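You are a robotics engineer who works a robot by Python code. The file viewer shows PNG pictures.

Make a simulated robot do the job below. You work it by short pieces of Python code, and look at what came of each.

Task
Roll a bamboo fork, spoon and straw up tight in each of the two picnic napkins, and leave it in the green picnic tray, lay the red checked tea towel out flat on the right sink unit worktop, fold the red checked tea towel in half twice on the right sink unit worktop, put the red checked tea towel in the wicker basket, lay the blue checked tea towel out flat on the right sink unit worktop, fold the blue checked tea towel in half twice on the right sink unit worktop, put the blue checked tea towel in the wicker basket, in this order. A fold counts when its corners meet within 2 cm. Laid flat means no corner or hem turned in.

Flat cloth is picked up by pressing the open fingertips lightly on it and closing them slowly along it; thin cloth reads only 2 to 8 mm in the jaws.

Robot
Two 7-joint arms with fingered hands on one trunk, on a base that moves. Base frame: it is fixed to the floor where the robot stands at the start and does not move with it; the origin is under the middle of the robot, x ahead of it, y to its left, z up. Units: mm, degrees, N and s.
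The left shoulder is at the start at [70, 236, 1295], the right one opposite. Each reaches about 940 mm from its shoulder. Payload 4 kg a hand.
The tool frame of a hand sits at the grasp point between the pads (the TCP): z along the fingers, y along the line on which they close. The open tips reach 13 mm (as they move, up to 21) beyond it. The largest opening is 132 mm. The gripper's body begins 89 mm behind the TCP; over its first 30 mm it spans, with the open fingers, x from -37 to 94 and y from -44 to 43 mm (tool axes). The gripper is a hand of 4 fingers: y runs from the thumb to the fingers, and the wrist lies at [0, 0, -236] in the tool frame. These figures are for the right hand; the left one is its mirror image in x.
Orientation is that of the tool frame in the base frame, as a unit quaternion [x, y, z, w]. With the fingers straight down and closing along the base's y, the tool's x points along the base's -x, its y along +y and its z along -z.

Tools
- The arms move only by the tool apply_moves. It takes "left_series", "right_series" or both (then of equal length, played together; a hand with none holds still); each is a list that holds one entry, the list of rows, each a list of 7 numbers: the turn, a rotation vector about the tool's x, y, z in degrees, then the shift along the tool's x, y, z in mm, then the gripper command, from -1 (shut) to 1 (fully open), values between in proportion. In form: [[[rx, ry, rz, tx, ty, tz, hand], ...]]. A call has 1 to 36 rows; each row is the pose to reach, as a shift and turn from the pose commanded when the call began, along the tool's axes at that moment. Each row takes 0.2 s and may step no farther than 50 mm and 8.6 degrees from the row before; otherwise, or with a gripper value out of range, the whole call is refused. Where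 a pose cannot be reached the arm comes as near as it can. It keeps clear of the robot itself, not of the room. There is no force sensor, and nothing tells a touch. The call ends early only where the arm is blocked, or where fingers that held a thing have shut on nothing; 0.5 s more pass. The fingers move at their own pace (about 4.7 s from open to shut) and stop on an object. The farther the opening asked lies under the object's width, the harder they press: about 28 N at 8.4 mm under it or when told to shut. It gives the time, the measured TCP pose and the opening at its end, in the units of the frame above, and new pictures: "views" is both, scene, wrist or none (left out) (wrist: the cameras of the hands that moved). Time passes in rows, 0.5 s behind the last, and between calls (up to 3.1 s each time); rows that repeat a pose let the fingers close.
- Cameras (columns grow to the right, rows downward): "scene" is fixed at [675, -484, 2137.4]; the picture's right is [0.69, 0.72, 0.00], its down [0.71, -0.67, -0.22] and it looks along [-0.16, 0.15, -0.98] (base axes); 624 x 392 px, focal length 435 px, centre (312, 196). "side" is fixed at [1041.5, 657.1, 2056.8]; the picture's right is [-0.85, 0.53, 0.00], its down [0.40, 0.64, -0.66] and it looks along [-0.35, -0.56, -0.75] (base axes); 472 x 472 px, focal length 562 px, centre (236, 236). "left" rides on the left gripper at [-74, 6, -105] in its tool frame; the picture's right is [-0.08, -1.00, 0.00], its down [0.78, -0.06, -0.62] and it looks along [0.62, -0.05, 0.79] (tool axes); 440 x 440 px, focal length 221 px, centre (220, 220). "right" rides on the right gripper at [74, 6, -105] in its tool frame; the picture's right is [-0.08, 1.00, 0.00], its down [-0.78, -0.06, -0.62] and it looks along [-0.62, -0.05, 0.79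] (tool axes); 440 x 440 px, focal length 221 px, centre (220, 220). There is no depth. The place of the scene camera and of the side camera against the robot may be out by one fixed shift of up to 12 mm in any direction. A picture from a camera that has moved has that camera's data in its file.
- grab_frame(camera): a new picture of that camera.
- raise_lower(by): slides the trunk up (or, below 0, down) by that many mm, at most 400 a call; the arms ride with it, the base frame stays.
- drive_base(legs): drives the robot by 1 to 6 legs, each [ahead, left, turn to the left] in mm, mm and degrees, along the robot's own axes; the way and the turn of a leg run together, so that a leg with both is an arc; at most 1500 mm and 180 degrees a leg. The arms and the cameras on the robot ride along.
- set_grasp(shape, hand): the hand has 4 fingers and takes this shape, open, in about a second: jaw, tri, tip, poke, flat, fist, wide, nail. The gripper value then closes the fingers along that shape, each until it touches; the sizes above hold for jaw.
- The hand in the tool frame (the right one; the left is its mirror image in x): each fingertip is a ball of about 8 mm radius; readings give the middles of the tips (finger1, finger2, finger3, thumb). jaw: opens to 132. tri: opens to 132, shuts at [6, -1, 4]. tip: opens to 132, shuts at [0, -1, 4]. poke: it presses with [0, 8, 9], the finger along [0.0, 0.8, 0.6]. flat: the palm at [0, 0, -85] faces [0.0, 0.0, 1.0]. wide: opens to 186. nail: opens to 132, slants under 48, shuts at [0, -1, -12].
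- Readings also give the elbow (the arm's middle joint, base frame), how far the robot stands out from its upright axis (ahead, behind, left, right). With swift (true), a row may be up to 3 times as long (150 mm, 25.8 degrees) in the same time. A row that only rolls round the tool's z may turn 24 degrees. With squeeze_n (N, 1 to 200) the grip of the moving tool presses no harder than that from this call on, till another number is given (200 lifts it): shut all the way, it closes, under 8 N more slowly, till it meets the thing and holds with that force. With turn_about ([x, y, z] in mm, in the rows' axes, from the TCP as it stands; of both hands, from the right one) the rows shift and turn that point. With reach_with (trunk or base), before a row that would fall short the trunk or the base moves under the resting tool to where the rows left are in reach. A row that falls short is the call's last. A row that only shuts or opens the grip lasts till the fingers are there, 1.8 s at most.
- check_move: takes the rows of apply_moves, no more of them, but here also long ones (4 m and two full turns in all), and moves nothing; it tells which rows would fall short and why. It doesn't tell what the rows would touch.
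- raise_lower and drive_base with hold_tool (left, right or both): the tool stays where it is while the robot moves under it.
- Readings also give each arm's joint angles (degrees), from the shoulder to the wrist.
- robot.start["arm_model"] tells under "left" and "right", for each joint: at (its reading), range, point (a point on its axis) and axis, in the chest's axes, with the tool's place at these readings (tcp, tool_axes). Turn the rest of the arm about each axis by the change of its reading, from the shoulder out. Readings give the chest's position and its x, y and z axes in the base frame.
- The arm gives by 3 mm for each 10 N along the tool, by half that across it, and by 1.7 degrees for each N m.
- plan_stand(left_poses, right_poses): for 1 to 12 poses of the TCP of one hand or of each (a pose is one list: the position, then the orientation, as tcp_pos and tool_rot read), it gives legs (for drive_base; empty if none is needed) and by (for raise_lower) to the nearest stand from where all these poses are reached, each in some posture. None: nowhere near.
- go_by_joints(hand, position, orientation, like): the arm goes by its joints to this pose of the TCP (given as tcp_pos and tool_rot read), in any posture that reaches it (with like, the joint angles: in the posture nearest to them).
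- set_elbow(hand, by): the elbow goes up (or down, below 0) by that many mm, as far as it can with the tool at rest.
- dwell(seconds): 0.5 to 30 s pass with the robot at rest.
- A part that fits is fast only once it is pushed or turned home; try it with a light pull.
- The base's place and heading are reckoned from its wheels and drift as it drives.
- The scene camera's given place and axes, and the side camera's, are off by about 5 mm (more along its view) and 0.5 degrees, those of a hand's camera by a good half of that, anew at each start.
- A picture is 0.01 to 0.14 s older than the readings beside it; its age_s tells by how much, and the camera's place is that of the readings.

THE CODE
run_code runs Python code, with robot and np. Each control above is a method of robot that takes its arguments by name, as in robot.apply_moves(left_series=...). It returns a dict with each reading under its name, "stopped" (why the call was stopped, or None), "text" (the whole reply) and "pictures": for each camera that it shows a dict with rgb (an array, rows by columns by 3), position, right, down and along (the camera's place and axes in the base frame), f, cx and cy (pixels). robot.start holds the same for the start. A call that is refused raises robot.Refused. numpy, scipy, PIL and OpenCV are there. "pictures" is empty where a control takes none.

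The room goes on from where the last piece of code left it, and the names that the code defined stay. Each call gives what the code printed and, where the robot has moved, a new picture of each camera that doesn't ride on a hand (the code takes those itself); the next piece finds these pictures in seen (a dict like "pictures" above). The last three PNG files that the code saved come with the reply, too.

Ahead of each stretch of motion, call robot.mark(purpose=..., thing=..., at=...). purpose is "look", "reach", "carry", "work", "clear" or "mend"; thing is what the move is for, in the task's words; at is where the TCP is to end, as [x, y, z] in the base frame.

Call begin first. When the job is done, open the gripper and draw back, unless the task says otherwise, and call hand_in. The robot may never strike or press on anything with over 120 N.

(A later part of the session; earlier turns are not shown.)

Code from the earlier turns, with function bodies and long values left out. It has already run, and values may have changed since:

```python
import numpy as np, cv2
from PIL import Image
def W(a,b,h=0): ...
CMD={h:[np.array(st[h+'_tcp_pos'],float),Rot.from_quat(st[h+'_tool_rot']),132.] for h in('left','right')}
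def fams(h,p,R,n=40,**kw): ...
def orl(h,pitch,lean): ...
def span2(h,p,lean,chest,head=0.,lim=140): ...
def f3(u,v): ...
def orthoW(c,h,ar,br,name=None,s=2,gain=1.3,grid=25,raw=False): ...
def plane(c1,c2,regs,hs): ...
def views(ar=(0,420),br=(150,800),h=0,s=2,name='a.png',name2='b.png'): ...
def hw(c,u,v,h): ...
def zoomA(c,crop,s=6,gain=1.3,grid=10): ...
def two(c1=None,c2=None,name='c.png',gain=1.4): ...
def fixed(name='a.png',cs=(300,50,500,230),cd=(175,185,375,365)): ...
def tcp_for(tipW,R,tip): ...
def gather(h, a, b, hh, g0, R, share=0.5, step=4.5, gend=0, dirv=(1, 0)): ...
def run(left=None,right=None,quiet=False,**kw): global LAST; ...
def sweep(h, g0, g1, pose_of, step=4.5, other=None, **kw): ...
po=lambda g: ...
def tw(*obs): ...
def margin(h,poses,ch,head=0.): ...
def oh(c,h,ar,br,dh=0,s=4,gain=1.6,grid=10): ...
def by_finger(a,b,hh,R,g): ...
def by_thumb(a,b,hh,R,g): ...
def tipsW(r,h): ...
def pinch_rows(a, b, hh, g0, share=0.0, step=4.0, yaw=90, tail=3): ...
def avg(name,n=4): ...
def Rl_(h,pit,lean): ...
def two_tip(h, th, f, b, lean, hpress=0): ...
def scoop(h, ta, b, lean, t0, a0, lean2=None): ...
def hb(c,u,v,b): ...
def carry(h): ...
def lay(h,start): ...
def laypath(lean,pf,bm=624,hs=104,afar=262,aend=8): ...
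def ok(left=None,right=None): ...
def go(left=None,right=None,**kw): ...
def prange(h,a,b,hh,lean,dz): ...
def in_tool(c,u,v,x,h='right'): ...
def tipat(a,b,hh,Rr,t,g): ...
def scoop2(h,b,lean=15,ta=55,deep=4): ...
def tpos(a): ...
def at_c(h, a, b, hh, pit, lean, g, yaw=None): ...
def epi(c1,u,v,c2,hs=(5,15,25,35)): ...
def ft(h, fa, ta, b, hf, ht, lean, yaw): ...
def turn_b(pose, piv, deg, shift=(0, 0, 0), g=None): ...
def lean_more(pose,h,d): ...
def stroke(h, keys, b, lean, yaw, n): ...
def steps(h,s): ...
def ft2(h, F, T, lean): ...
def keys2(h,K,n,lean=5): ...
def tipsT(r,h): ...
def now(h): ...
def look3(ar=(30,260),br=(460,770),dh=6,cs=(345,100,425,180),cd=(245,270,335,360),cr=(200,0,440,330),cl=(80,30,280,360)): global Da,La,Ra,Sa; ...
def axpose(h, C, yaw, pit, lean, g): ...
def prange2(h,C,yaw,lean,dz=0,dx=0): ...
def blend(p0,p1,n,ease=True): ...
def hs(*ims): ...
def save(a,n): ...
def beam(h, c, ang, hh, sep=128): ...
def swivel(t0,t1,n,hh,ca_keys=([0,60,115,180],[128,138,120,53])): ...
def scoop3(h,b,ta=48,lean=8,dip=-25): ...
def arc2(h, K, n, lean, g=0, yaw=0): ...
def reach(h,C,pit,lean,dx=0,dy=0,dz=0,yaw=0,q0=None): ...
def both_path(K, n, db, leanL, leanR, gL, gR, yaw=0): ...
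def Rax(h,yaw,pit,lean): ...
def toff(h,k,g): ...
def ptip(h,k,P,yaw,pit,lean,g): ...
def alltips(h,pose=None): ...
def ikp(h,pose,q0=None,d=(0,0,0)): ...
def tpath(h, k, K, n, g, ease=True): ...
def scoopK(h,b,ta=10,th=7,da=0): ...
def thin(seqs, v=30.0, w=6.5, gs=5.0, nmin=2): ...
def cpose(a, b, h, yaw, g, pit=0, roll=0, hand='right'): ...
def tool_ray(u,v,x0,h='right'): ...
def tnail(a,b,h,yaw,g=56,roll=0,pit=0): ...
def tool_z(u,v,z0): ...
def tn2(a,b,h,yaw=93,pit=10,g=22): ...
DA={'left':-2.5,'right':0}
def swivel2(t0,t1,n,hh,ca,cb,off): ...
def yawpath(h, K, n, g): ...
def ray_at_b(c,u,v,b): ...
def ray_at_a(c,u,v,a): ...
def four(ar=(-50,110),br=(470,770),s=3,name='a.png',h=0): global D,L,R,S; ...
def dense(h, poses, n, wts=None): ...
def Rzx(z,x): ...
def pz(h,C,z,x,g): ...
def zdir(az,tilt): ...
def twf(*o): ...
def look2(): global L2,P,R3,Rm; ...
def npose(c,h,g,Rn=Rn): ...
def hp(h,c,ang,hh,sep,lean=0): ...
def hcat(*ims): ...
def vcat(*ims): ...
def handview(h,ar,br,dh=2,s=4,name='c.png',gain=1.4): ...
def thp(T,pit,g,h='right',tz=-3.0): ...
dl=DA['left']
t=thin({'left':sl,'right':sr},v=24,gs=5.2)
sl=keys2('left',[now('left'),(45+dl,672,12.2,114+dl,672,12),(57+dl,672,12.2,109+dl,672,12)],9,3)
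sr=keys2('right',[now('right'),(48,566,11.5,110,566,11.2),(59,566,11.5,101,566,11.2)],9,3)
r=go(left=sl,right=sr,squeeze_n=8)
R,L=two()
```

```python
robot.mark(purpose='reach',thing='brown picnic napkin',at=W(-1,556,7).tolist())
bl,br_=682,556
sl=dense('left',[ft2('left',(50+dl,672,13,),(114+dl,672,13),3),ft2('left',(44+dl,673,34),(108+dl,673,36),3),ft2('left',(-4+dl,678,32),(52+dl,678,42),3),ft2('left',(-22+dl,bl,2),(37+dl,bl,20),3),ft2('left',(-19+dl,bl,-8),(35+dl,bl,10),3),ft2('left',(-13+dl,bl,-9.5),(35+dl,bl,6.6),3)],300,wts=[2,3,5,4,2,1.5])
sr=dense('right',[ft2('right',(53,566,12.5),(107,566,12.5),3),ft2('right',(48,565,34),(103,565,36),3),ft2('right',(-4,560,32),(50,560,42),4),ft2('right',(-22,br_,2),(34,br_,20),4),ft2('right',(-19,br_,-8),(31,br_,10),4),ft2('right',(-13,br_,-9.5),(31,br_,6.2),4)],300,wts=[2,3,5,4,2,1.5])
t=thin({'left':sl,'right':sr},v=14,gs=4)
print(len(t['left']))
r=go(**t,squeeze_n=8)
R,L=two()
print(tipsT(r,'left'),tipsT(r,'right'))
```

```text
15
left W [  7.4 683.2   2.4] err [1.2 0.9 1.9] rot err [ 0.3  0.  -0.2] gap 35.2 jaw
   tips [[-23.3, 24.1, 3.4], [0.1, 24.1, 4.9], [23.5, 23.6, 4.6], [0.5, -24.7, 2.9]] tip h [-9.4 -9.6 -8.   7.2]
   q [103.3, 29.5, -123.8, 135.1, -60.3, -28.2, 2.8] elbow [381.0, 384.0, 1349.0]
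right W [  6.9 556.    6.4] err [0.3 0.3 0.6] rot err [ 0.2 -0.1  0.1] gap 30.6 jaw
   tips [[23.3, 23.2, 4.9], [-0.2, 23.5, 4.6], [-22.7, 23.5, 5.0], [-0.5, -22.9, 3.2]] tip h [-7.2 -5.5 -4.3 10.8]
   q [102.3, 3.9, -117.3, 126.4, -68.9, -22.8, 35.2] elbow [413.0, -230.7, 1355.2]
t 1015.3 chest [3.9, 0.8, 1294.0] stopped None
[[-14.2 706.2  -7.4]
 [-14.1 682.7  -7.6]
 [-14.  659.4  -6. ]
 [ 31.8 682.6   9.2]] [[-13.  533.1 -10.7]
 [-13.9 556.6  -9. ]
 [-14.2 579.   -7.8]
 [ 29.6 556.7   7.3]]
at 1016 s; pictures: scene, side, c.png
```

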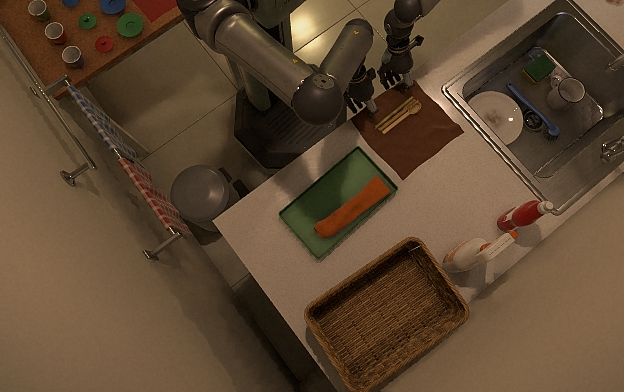

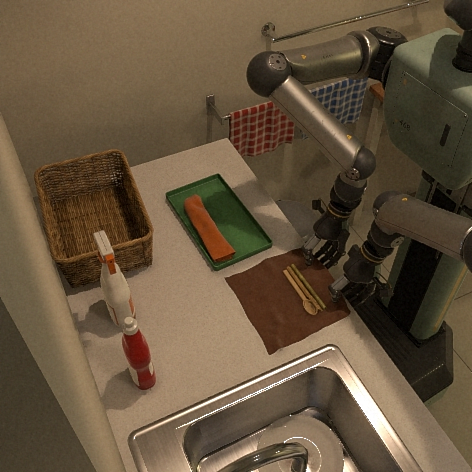

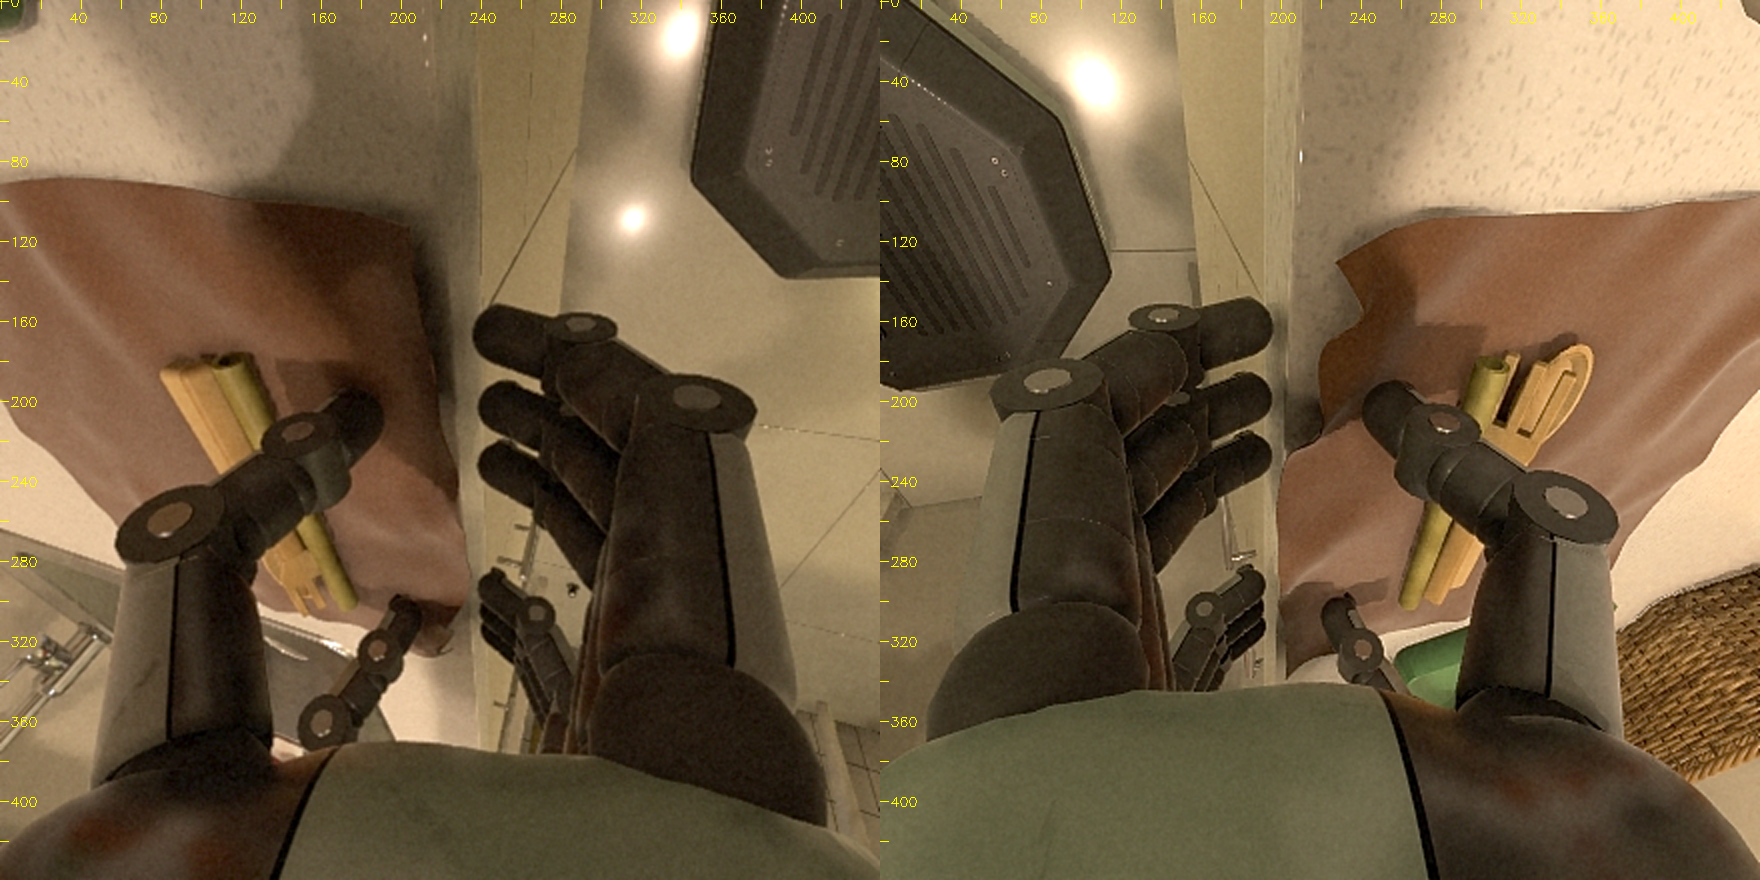

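```python
robot.mark(purpose='work',thing='brown picnic napkin',at=W(-1,556,7).tolist())
def scoopK(b,o,ht,t0=26): return [(-11+o,b,-9,t0+o,b,ht),(-11+o,b,-6.5,18+o,b,ht),(-10.5+o,b,-2.5,12+o,b,ht+0.3)]
sl=keys2('left',[now('left')]+scoopK(bl,dl,6.6,27),9,3)
sr=keys2('right',[now('right')]+scoopK(br_,0,6.2,25),9,4)
r=go(left=sl,right=sr,squeeze_n=8)
R,L=two()
print(tipsT(r,'left'),tipsT(r,'right'))
```

```text
left W [ -3.6 682.8   5.8] err [0.6 0.5 1.7] rot err [ 0.2  0.  -0.1] gap 9.5 jaw
   tips [[-22.7, 9.2, 4.3], [0.3, 10.0, 4.1], [22.7, 9.9, 4.5], [0.0, -9.6, 0.5]] tip h [-2.6 -1.6 -0.8  8.7]
   q [103.0, 28.3, -124.4, 138.7, -62.1, -33.7, 7.6] elbow [383.8, 376.9, 1349.0]
right W [ -1.4 555.9  10.6] err [0.3 0.2 1.2] rot err [ 0.3  0.  -0.1] gap 4.8 jaw
   tips [[23.6, 8.9, 5.1], [-0.2, 10.4, 4.0], [-23.2, 8.5, 4.9], [0.1, -9.5, 1.9]] tip h [ 1.3  3.3  4.6 12. ]
   q [102.7, 2.1, -116.8, 128.0, -70.9, -23.5, 38.9] elbow [413.1, -220.0, 1357.1]
t 1018.6 chest [3.7, 0.9, 1294.0] stopped None
[[-1.030e+01  7.052e+02 -6.000e-01]
 [-1.150e+01  6.822e+02  4.000e-01]
 [-1.170e+01  6.598e+02  1.200e+00]
 [ 5.500e+00  6.828e+02  1.070e+01]] [[-7.500e+00  5.327e+02 -2.200e+00]
 [-9.800e+00  5.563e+02 -2.000e-01]
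 [-8.300e+00  5.793e+02  1.100e+00]
 [ 8.200e+00  5.559e+02  8.500e+00]]
at 1019 s; pictures: scene, side, c.png
```

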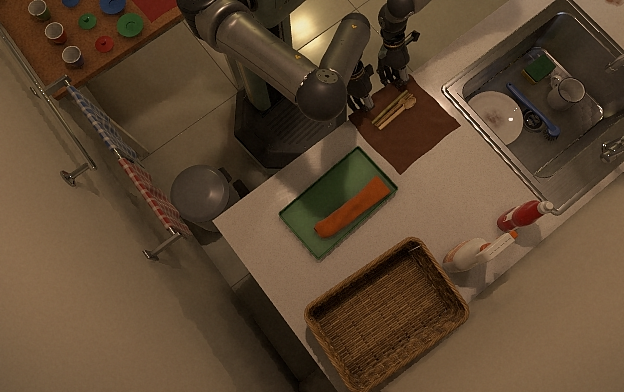

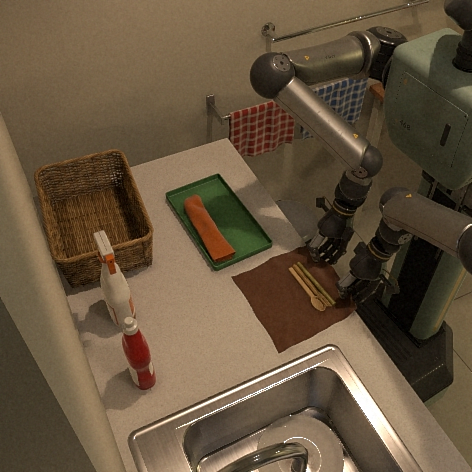

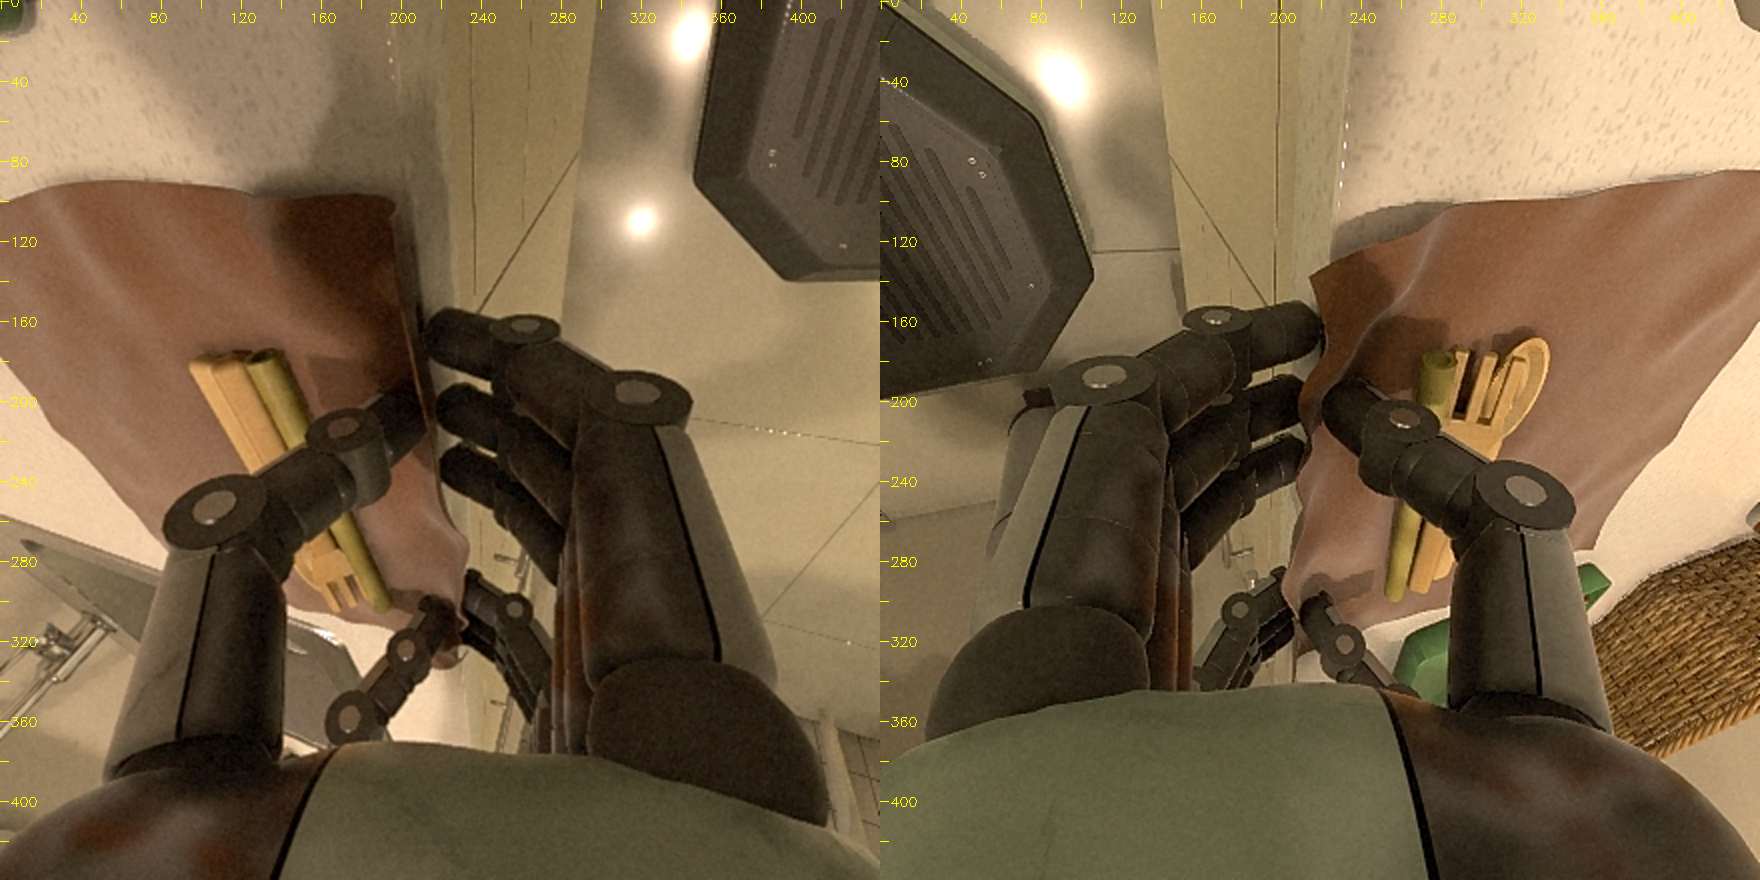

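```python
pl=axpose('left',(-1+dl,bl,7),0,-22,3,0); pr=axpose('right',(-1,br_,7),0,-22,4,0)
sl=[pl,pl]+arc2('left',[(-1+dl,bl,7,-22),(5+dl,bl,24,-15)],3,3); sr=[pr,pr]+arc2('right',[(-1,br_,7,-22),(5,br_,24,-15)],3,4)
r=go(left=sl,right=sr,squeeze_n=7)
R,L=two()
four(ar=(-40,240),br=(480,780),s=2.4)
```

```text
left W [-3.000e-01  6.824e+02  2.510e+01] err [-0.6  0.2 -1. ] rot err [ 0.2 -0.1  0. ] gap 0.0 jaw
   tips [[-23.6, 5.0, 4.2], [-0.3, 9.5, 5.6], [22.3, 4.6, 3.8], [0.3, -5.8, 2.4]] tip h [18.6 17.2 21.3 24.3]
   q [106.5, 30.3, -121.2, 137.0, -62.7, -21.7, 4.9] elbow [375.1, 386.9, 1367.1]
right W [  3.7 556.   31.5] err [ 0.8  0.3 -0.1] rot err [ 0.1 -0.1 -0.1] gap 0.0 jaw
   tips [[22.0, -1.7, 3.4], [-0.4, 8.8, 8.0], [-23.1, -2.4, 3.9], [0.4, -6.6, 3.9]] tip h [27.2 21.5 29.9 29.4]
   q [106.6, 6.3, -114.9, 127.6, -67.0, -15.3, 33.4] elbow [408.0, -244.9, 1380.8]
t 1024.3 chest [4.3, 0.8, 1293.8] stopped None
at 1027 s; pictures: scene, side, c.png, a.png
```

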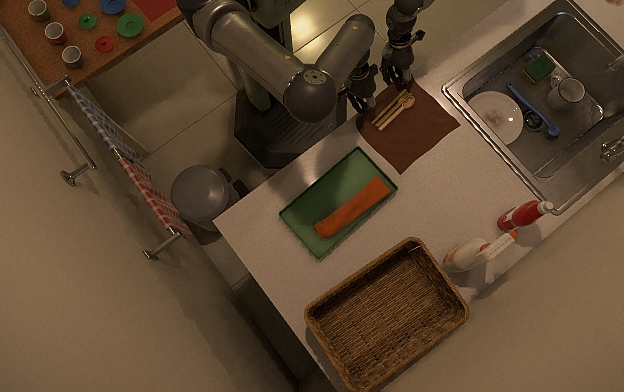

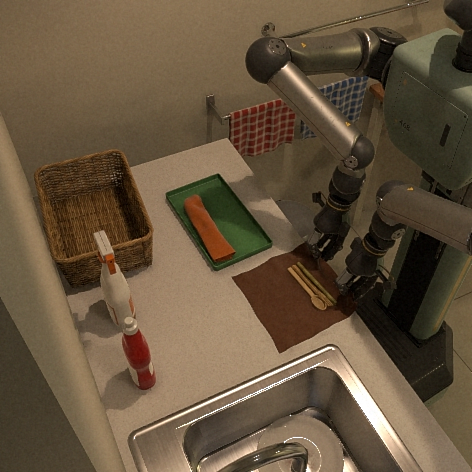

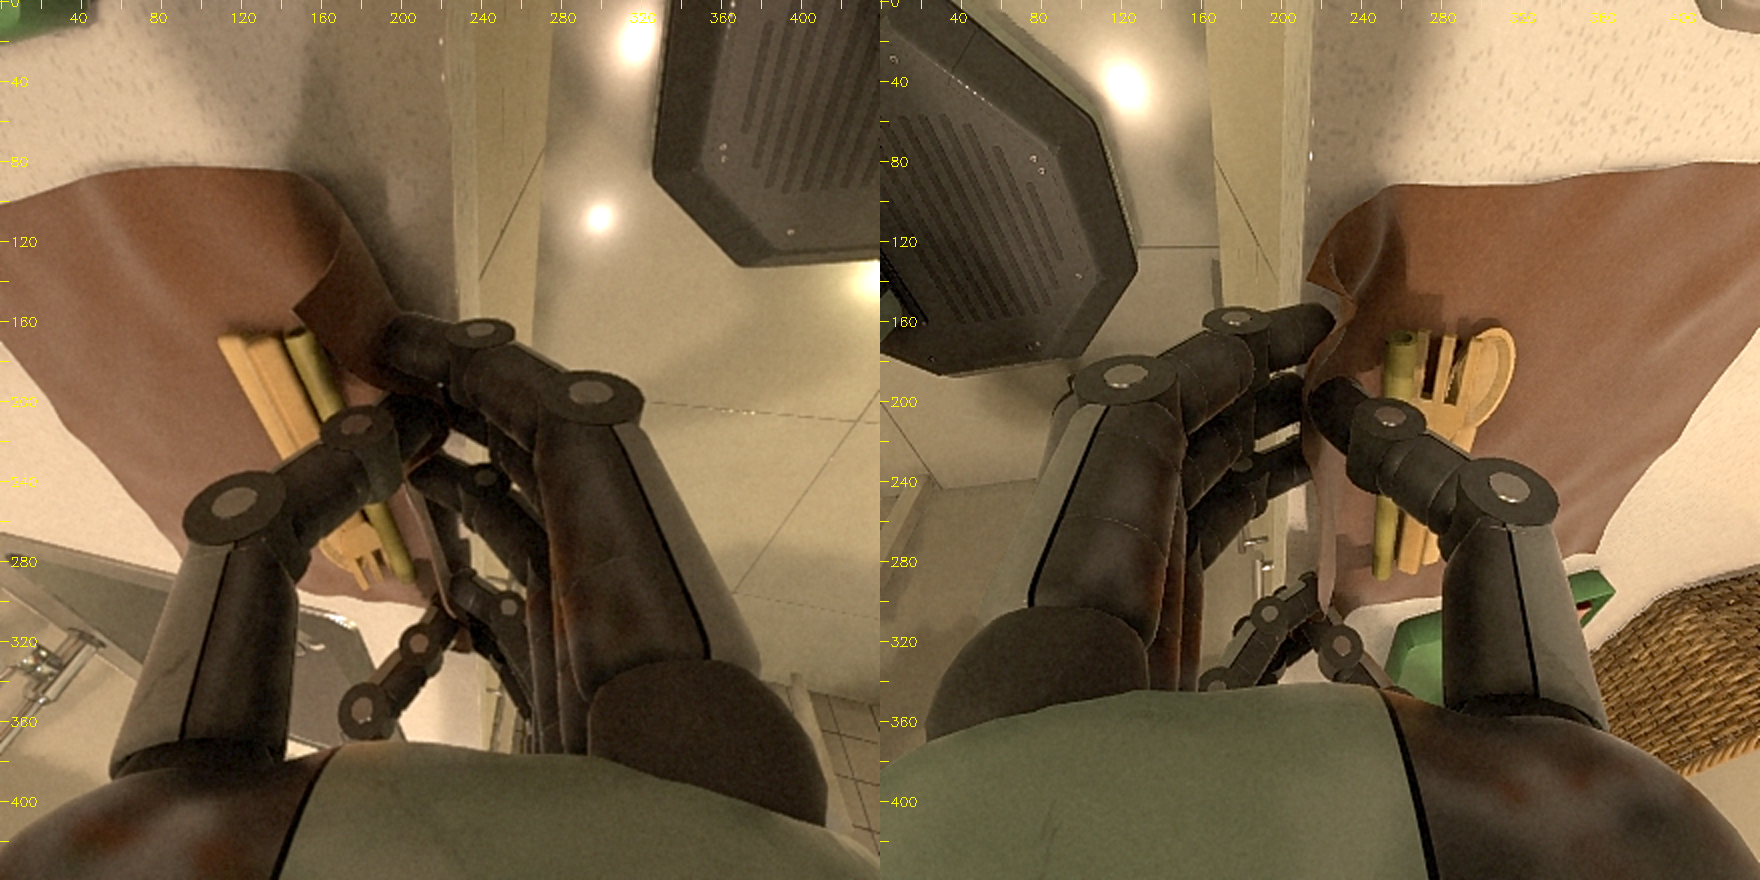

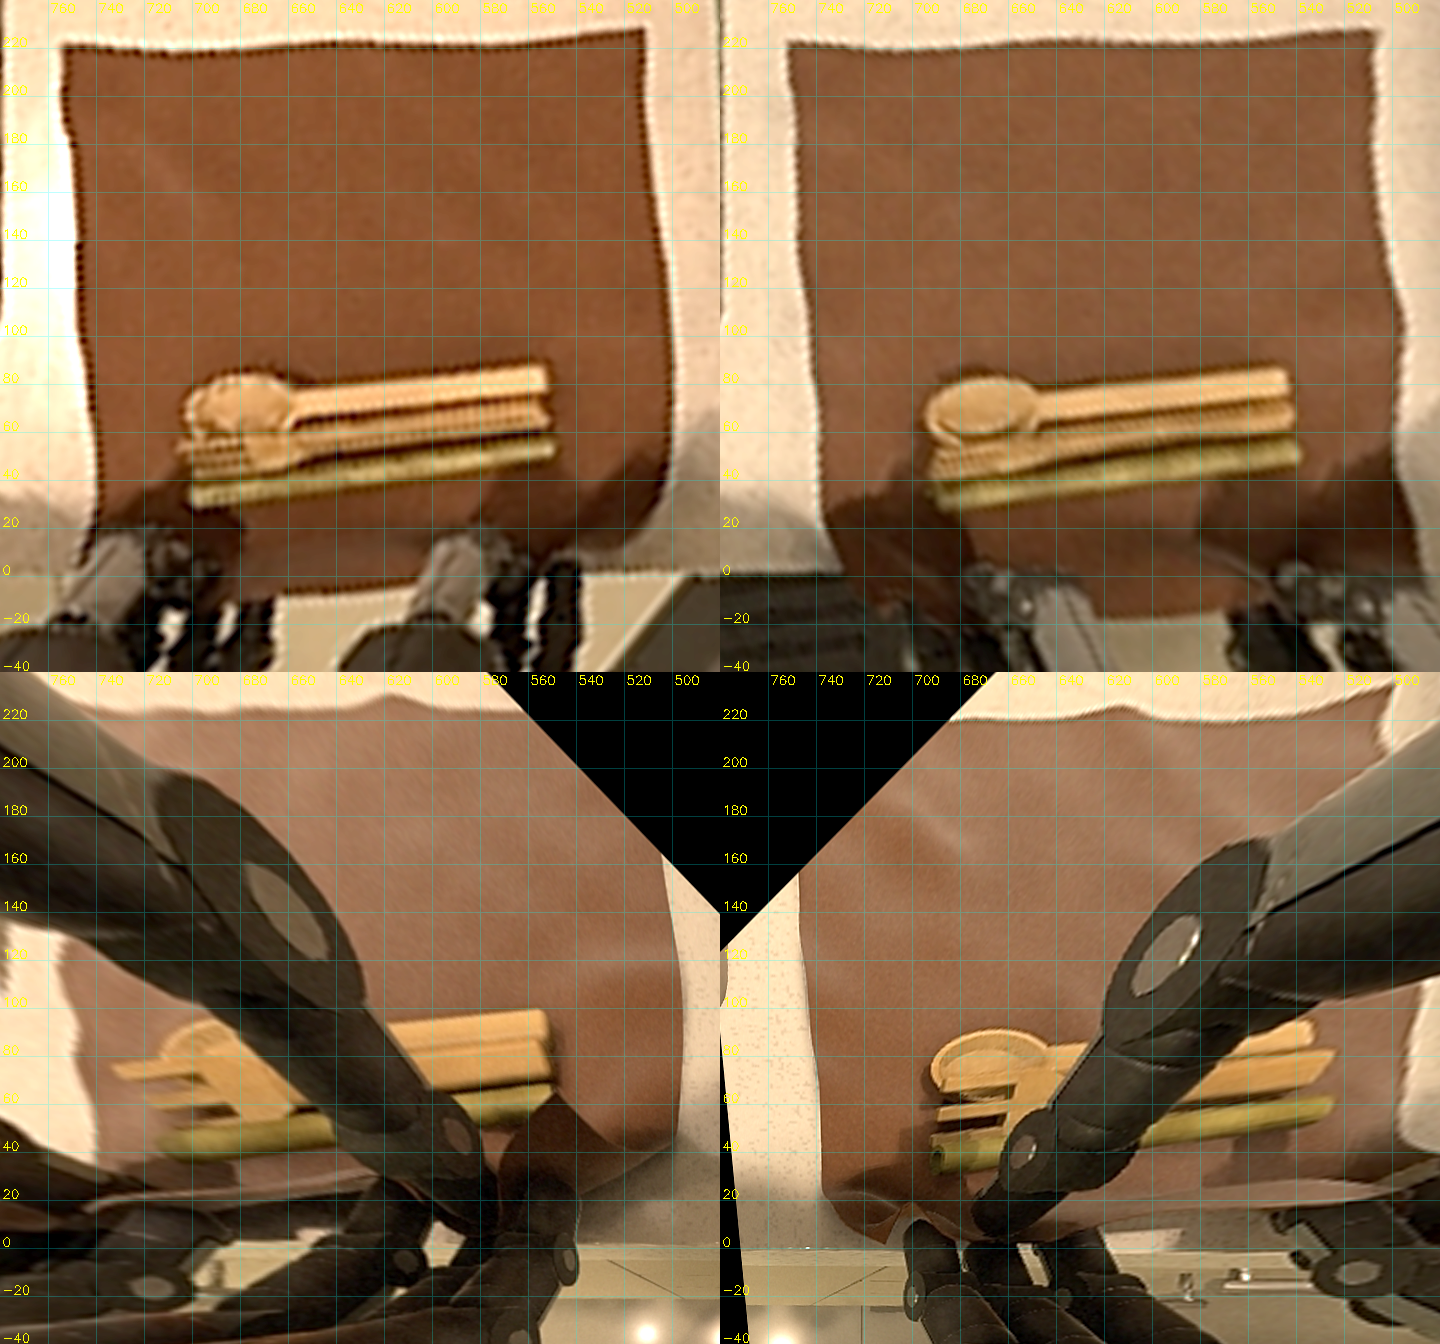

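```python
K=[(5,24,-15),(22,38,-4),(46,43,6),(68,38,14),(86,30,20)]
sl=arc2('left',[(a+dl,bl,h,p) for a,h,p in K],12,3); sr=arc2('right',[(a,br_,h,p) for a,h,p in K],12,4)
r=go(left=sl,right=sr)
R,L=two()
four(ar=(-20,260),br=(480,780),s=2.4)
```

```text
left W [ 84.2 683.1  32.2] err [ 0.1  0.8 -0.4] rot err [ 0.   0.1 -0. ] gap 0.0 jaw
   tips [[-23.4, 3.2, 4.4], [0.1, 8.8, 5.8], [23.4, 3.9, 4.2], [0.3, -5.8, 2.4]] tip h [28.  29.8 30.8 28. ]
   q [104.1, 17.4, -122.3, 88.3, -68.9, 33.3, -27.3] elbow [402.9, 314.0, 1361.0]
right W [ 87.7 556.4  37.8] err [ 1.1  0.7 -0.3] rot err [ 0.1 -0.1 -0.2] gap 0.0 jaw
   tips [[22.0, -1.7, 3.4], [-0.3, 9.5, 7.9], [-23.0, -0.7, 3.8], [0.0, -5.0, 2.0]] tip h [32.5 33.6 35.6 34.2]
   q [101.6, 11.0, -116.3, 86.6, -65.0, 32.7, -7.5] elbow [411.8, -273.7, 1350.1]
t 1034.0 chest [5.4, 0.4, 1294.1] stopped None
at 1034 s; pictures: scene, side, c.png, a.png
```

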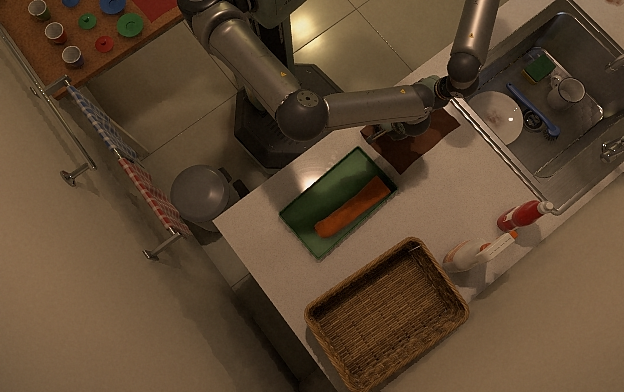

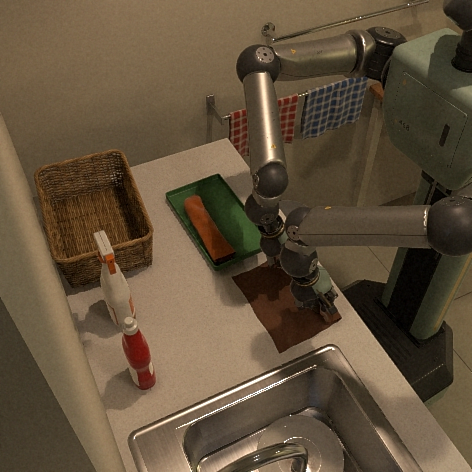

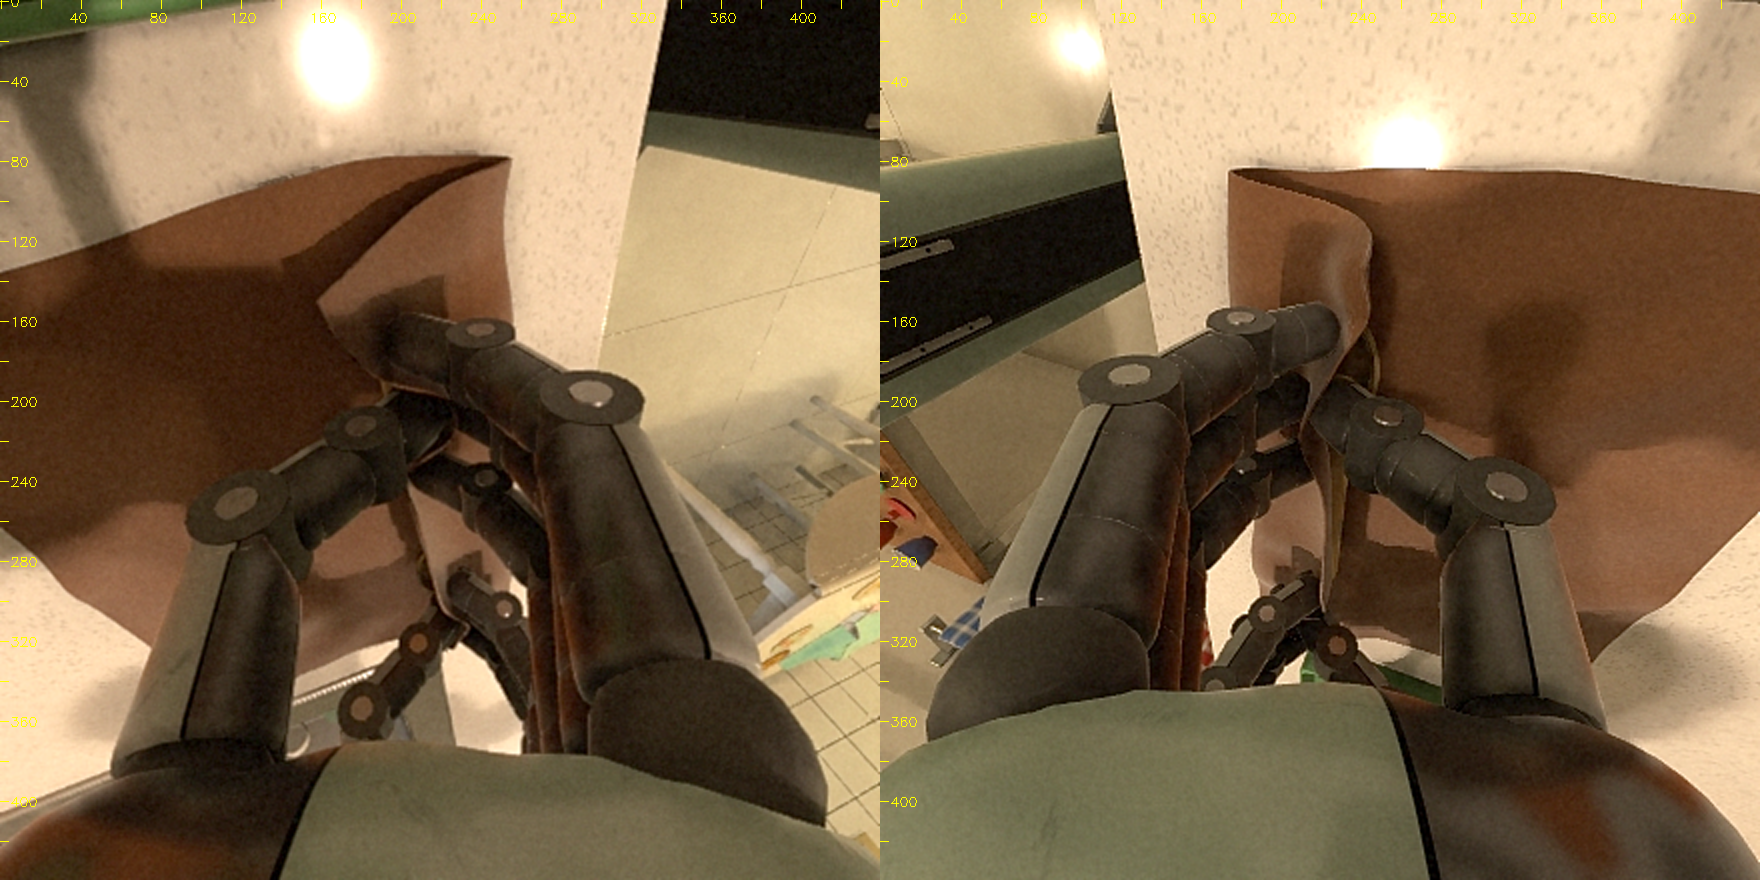

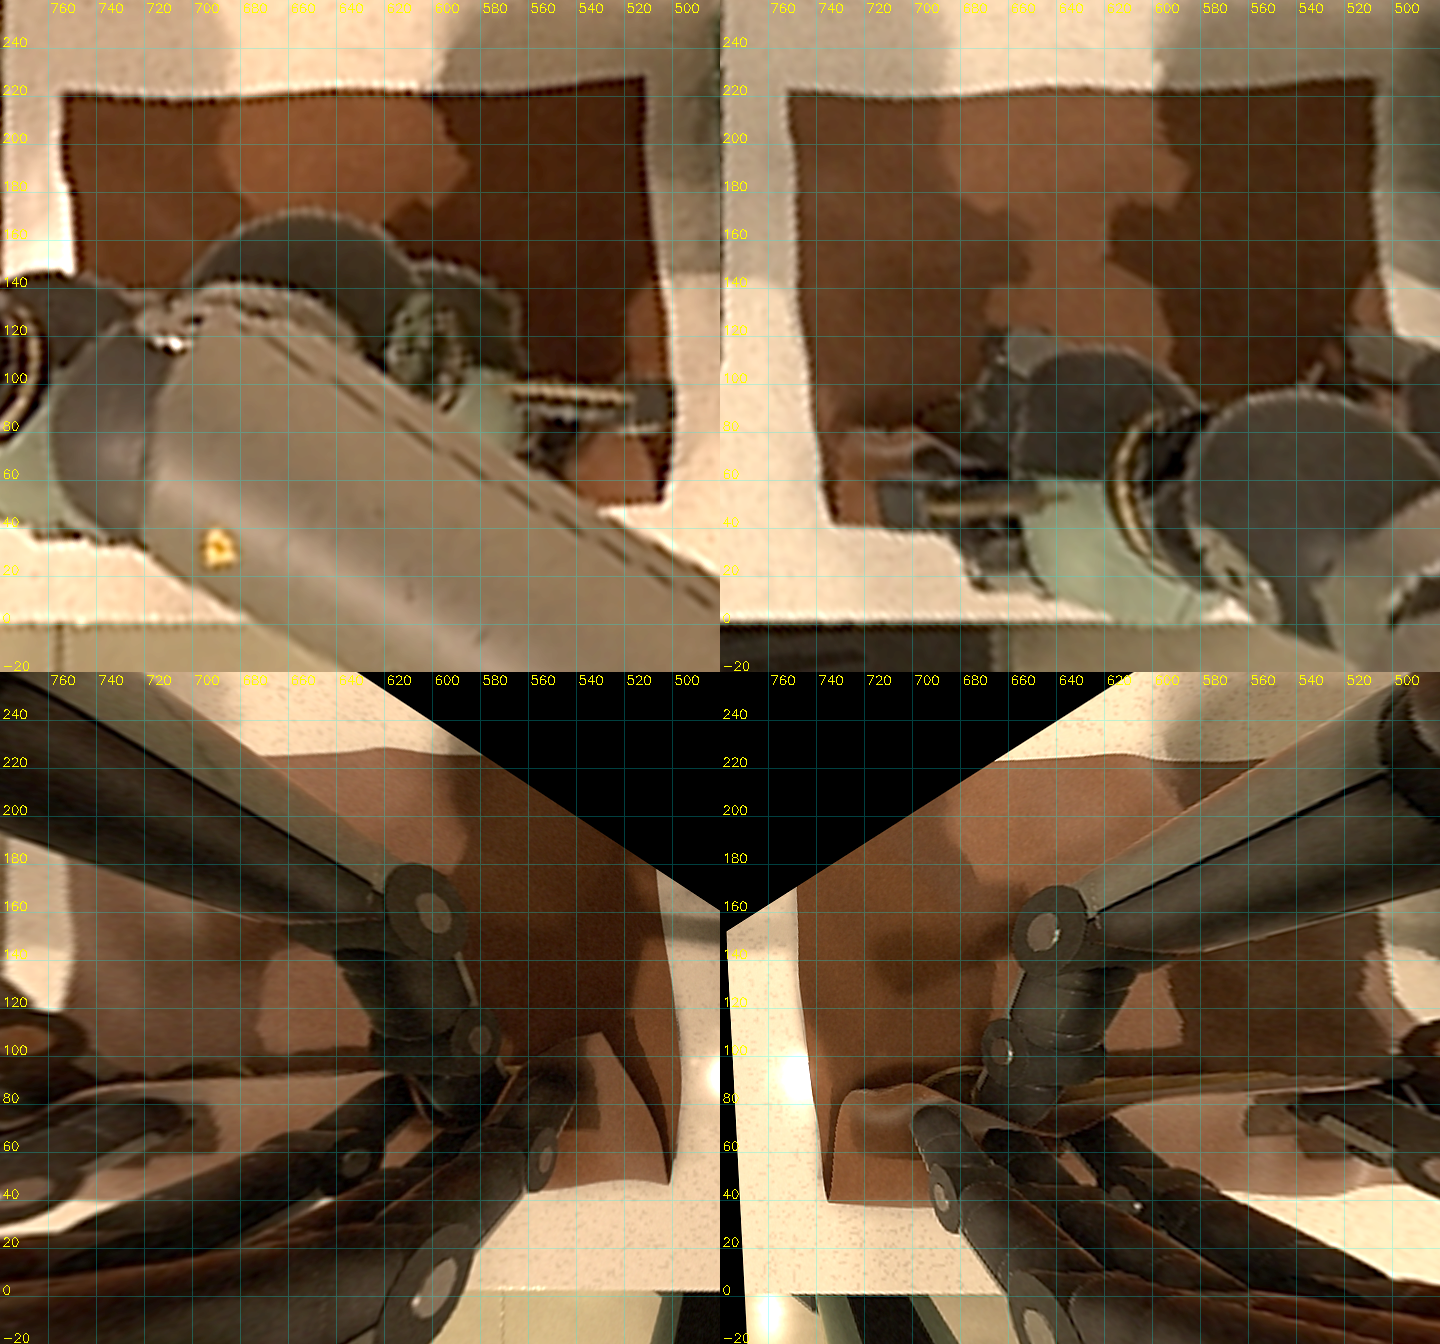

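```python
sl=arc2('left',[(86+dl,bl,30,20),(98+dl,bl,26,20)],3,3); sr=arc2('right',[(86,br_,30,20),(93,br_,26,20)],3,4)
r=go(left=sl,right=sr)
def relK(h,b):
    n=now(h); F=np.array(n[:3]); T=np.array(n[3:])
    return [n,(F[0],b,F[2]-2,T[0]+9,b,T[2]-2),(F[0],b,F[2]-4.5,T[0]+19,b,T[2]-1),(F[0]+1,b,F[2]-5.5,T[0]+28,b,T[2]+2)]
print(np.round(relK('left',bl),1),np.round(relK('right',br_),1))
r=go(left=keys2('left',relK('left',bl),7,3),right=keys2('right',relK('right',br_),7,4))
R,L=two()
print(tipsT(r,'left'),tipsT(r,'right'))
```

```text
left W [ 95.8 683.1  27.9] err [-0.3  0.9 -0.7] rot err [-0.1  0.2 -0. ] gap 0.0 jaw
   tips [[-23.4, 3.2, 4.4], [0.1, 8.8, 5.8], [23.4, 3.9, 4.2], [0.3, -5.8, 2.4]] tip h [23.7 25.5 26.5 23.7]
   q [103.5, 15.7, -123.2, 84.7, -69.0, 34.4, -29.3] elbow [406.2, 304.0, 1356.9]
right W [ 93.6 555.7  33.5] err [ 0.  -0.  -0.6] rot err [ 0.1 -0.1 -0.2] gap 0.0 jaw
   tips [[22.0, -1.7, 3.4], [-0.3, 9.5, 7.9], [-23.0, -0.7, 3.8], [0.0, -5.0, 2.0]] tip h [28.2 29.3 31.3 29.9]
   q [101.2, 10.4, -117.0, 84.8, -64.9, 33.2, -8.6] elbow [412.9, -270.1, 1348.2]
t 1035.4 chest [5.5, 0.3, 1294.1] stopped None
[[ 86.9 682.   28.6 104.1 682.   23.4]
 [ 86.9 682.   26.6 113.1 682.   21.4]
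 [ 86.9 682.   24.1 123.1 682.   22.4]
 [ 87.9 682.   23.1 132.1 682.   25.4]] [[ 84.4 556.   28.6 101.6 556.   23.4]
 [ 84.4 556.   26.6 110.6 556.   21.4]
 [ 84.4 556.   24.1 120.6 556.   22.4]
 [ 85.4 556.   23.1 129.6 556.   25.4]]
left W [108.6 682.9  26.8] err [-0.2  0.7  0.1] rot err [0.2 0.2 0. ] gap 24.9 jaw
   tips [[-22.7, 20.9, 5.0], [-0.1, 21.2, 4.4], [23.5, 21.2, 5.0], [0.3, -21.8, 4.4]] tip h [19.9 21.7 22.4 23.1]
   q [106.6, 25.4, -120.8, 106.0, -59.9, 7.1, -17.0] elbow [385.9, 359.9, 1372.0]
right W [106.3 556.   32. ] err [-0.   0.3 -0.2] rot err [ 0.1 -0.3 -0.3] gap 24.2 jaw
   tips [[23.2, 20.3, 4.6], [0.0, 20.0, 5.4], [-23.2, 20.2, 5.1], [0.1, -22.0, 4.8]] tip h [25.1 26.  28.  27.9]
   q [105.2, 13.8, -116.7, 103.0, -60.3, 7.1, 4.0] elbow [406.2, -290.9, 1371.0]
t 1037.4 chest [4.9, 0.8, 1293.7] stopped None
[[ 88.  705.3  21.9]
 [ 87.6 682.8  23.7]
 [ 87.5 659.2  24.4]
 [130.6 682.4  25.1]] [[ 86.3 533.1  21.6]
 [ 86.5 556.3  22.5]
 [ 86.1 579.4  24.5]
 [128.5 556.3  24.4]]
at 1038 s; pictures: scene, side, c.png
```

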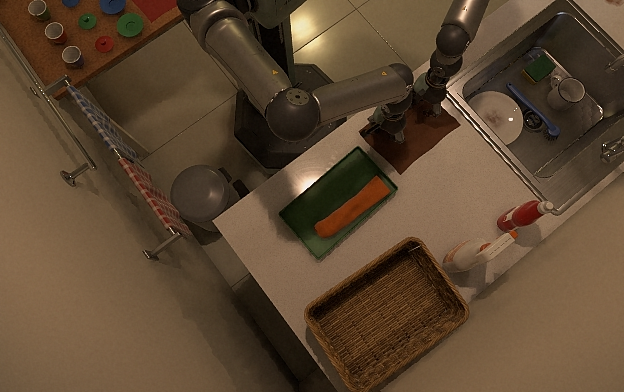

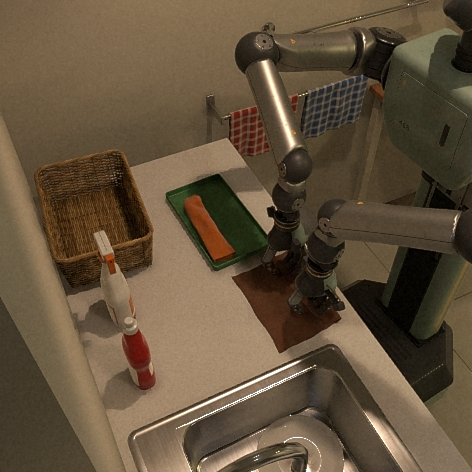

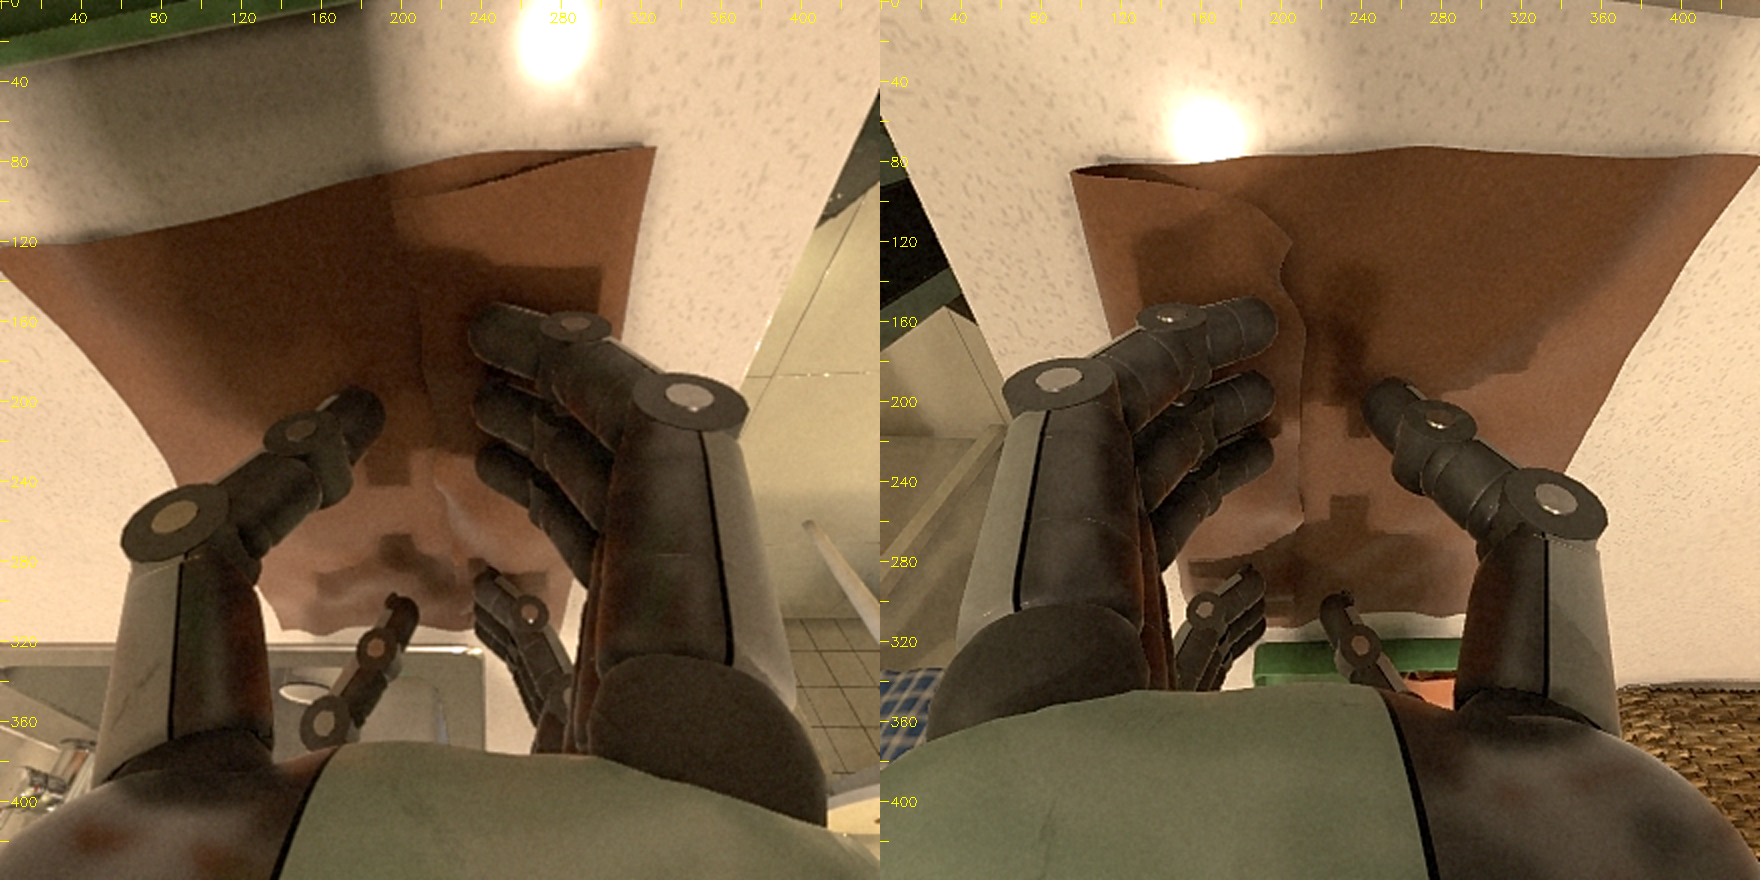

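```python
robot.mark(purpose='reach',thing='brown picnic napkin',at=W(145,622,8).tolist())
sl=dense('left',[ft2('left',(88+dl,684,46),(134+dl,684,47),3),axpose('left',(85,760,85),0,0,6,36),axpose('left',(60,815,95),0,0,8,40)],300,wts=[2,5,6])
sr=dense('right',[ft2('right',(86,556,46),(134,556,47),4),beam('right',(130,595),-45,58,90),beam('right',(146,624),-90,40,128)],300,wts=[2,5,6])
t=thin({'left':sl,'right':sr},v=24,w=8,gs=5.4)
r=go(**t)
four(ar=(-20,260),br=(480,780),s=2.4)
R,L=two()
```

```text
left W [ 58.3 816.3  97.5] err [-0.7  0.7  0. ] rot err [-0.1 -0.   0. ] gap 37.4 jaw
   tips [[-23.4, 26.7, 4.8], [0.3, 28.1, 5.8], [23.2, 28.2, 5.4], [-1.1, -29.1, 3.6]] tip h [89.5 91.8 95.4 93.7]
   q [119.3, 51.9, -123.5, 117.1, -66.5, 15.5, -32.6] elbow [282.9, 493.0, 1393.0]
right W [146.2 624.6  48.3] err [ 0.2 -0.4  0.3] rot err [-0.  -0.1 -0. ] gap 109.8 jaw
   tips [[23.3, 63.2, 6.1], [0.6, 62.1, 6.1], [-22.4, 62.6, 6.2], [0.3, -63.7, 2.1]] tip h [42.7 42.7 42.6 45.7]
   q [101.4, -0.2, -111.0, 78.9, -70.8, 14.9, 85.4] elbow [413.1, -205.1, 1351.0]
t 1042.5 chest [5.0, 1.8, 1293.1] stopped None
at 1045 s; pictures: scene, side, a.png, c.png
```

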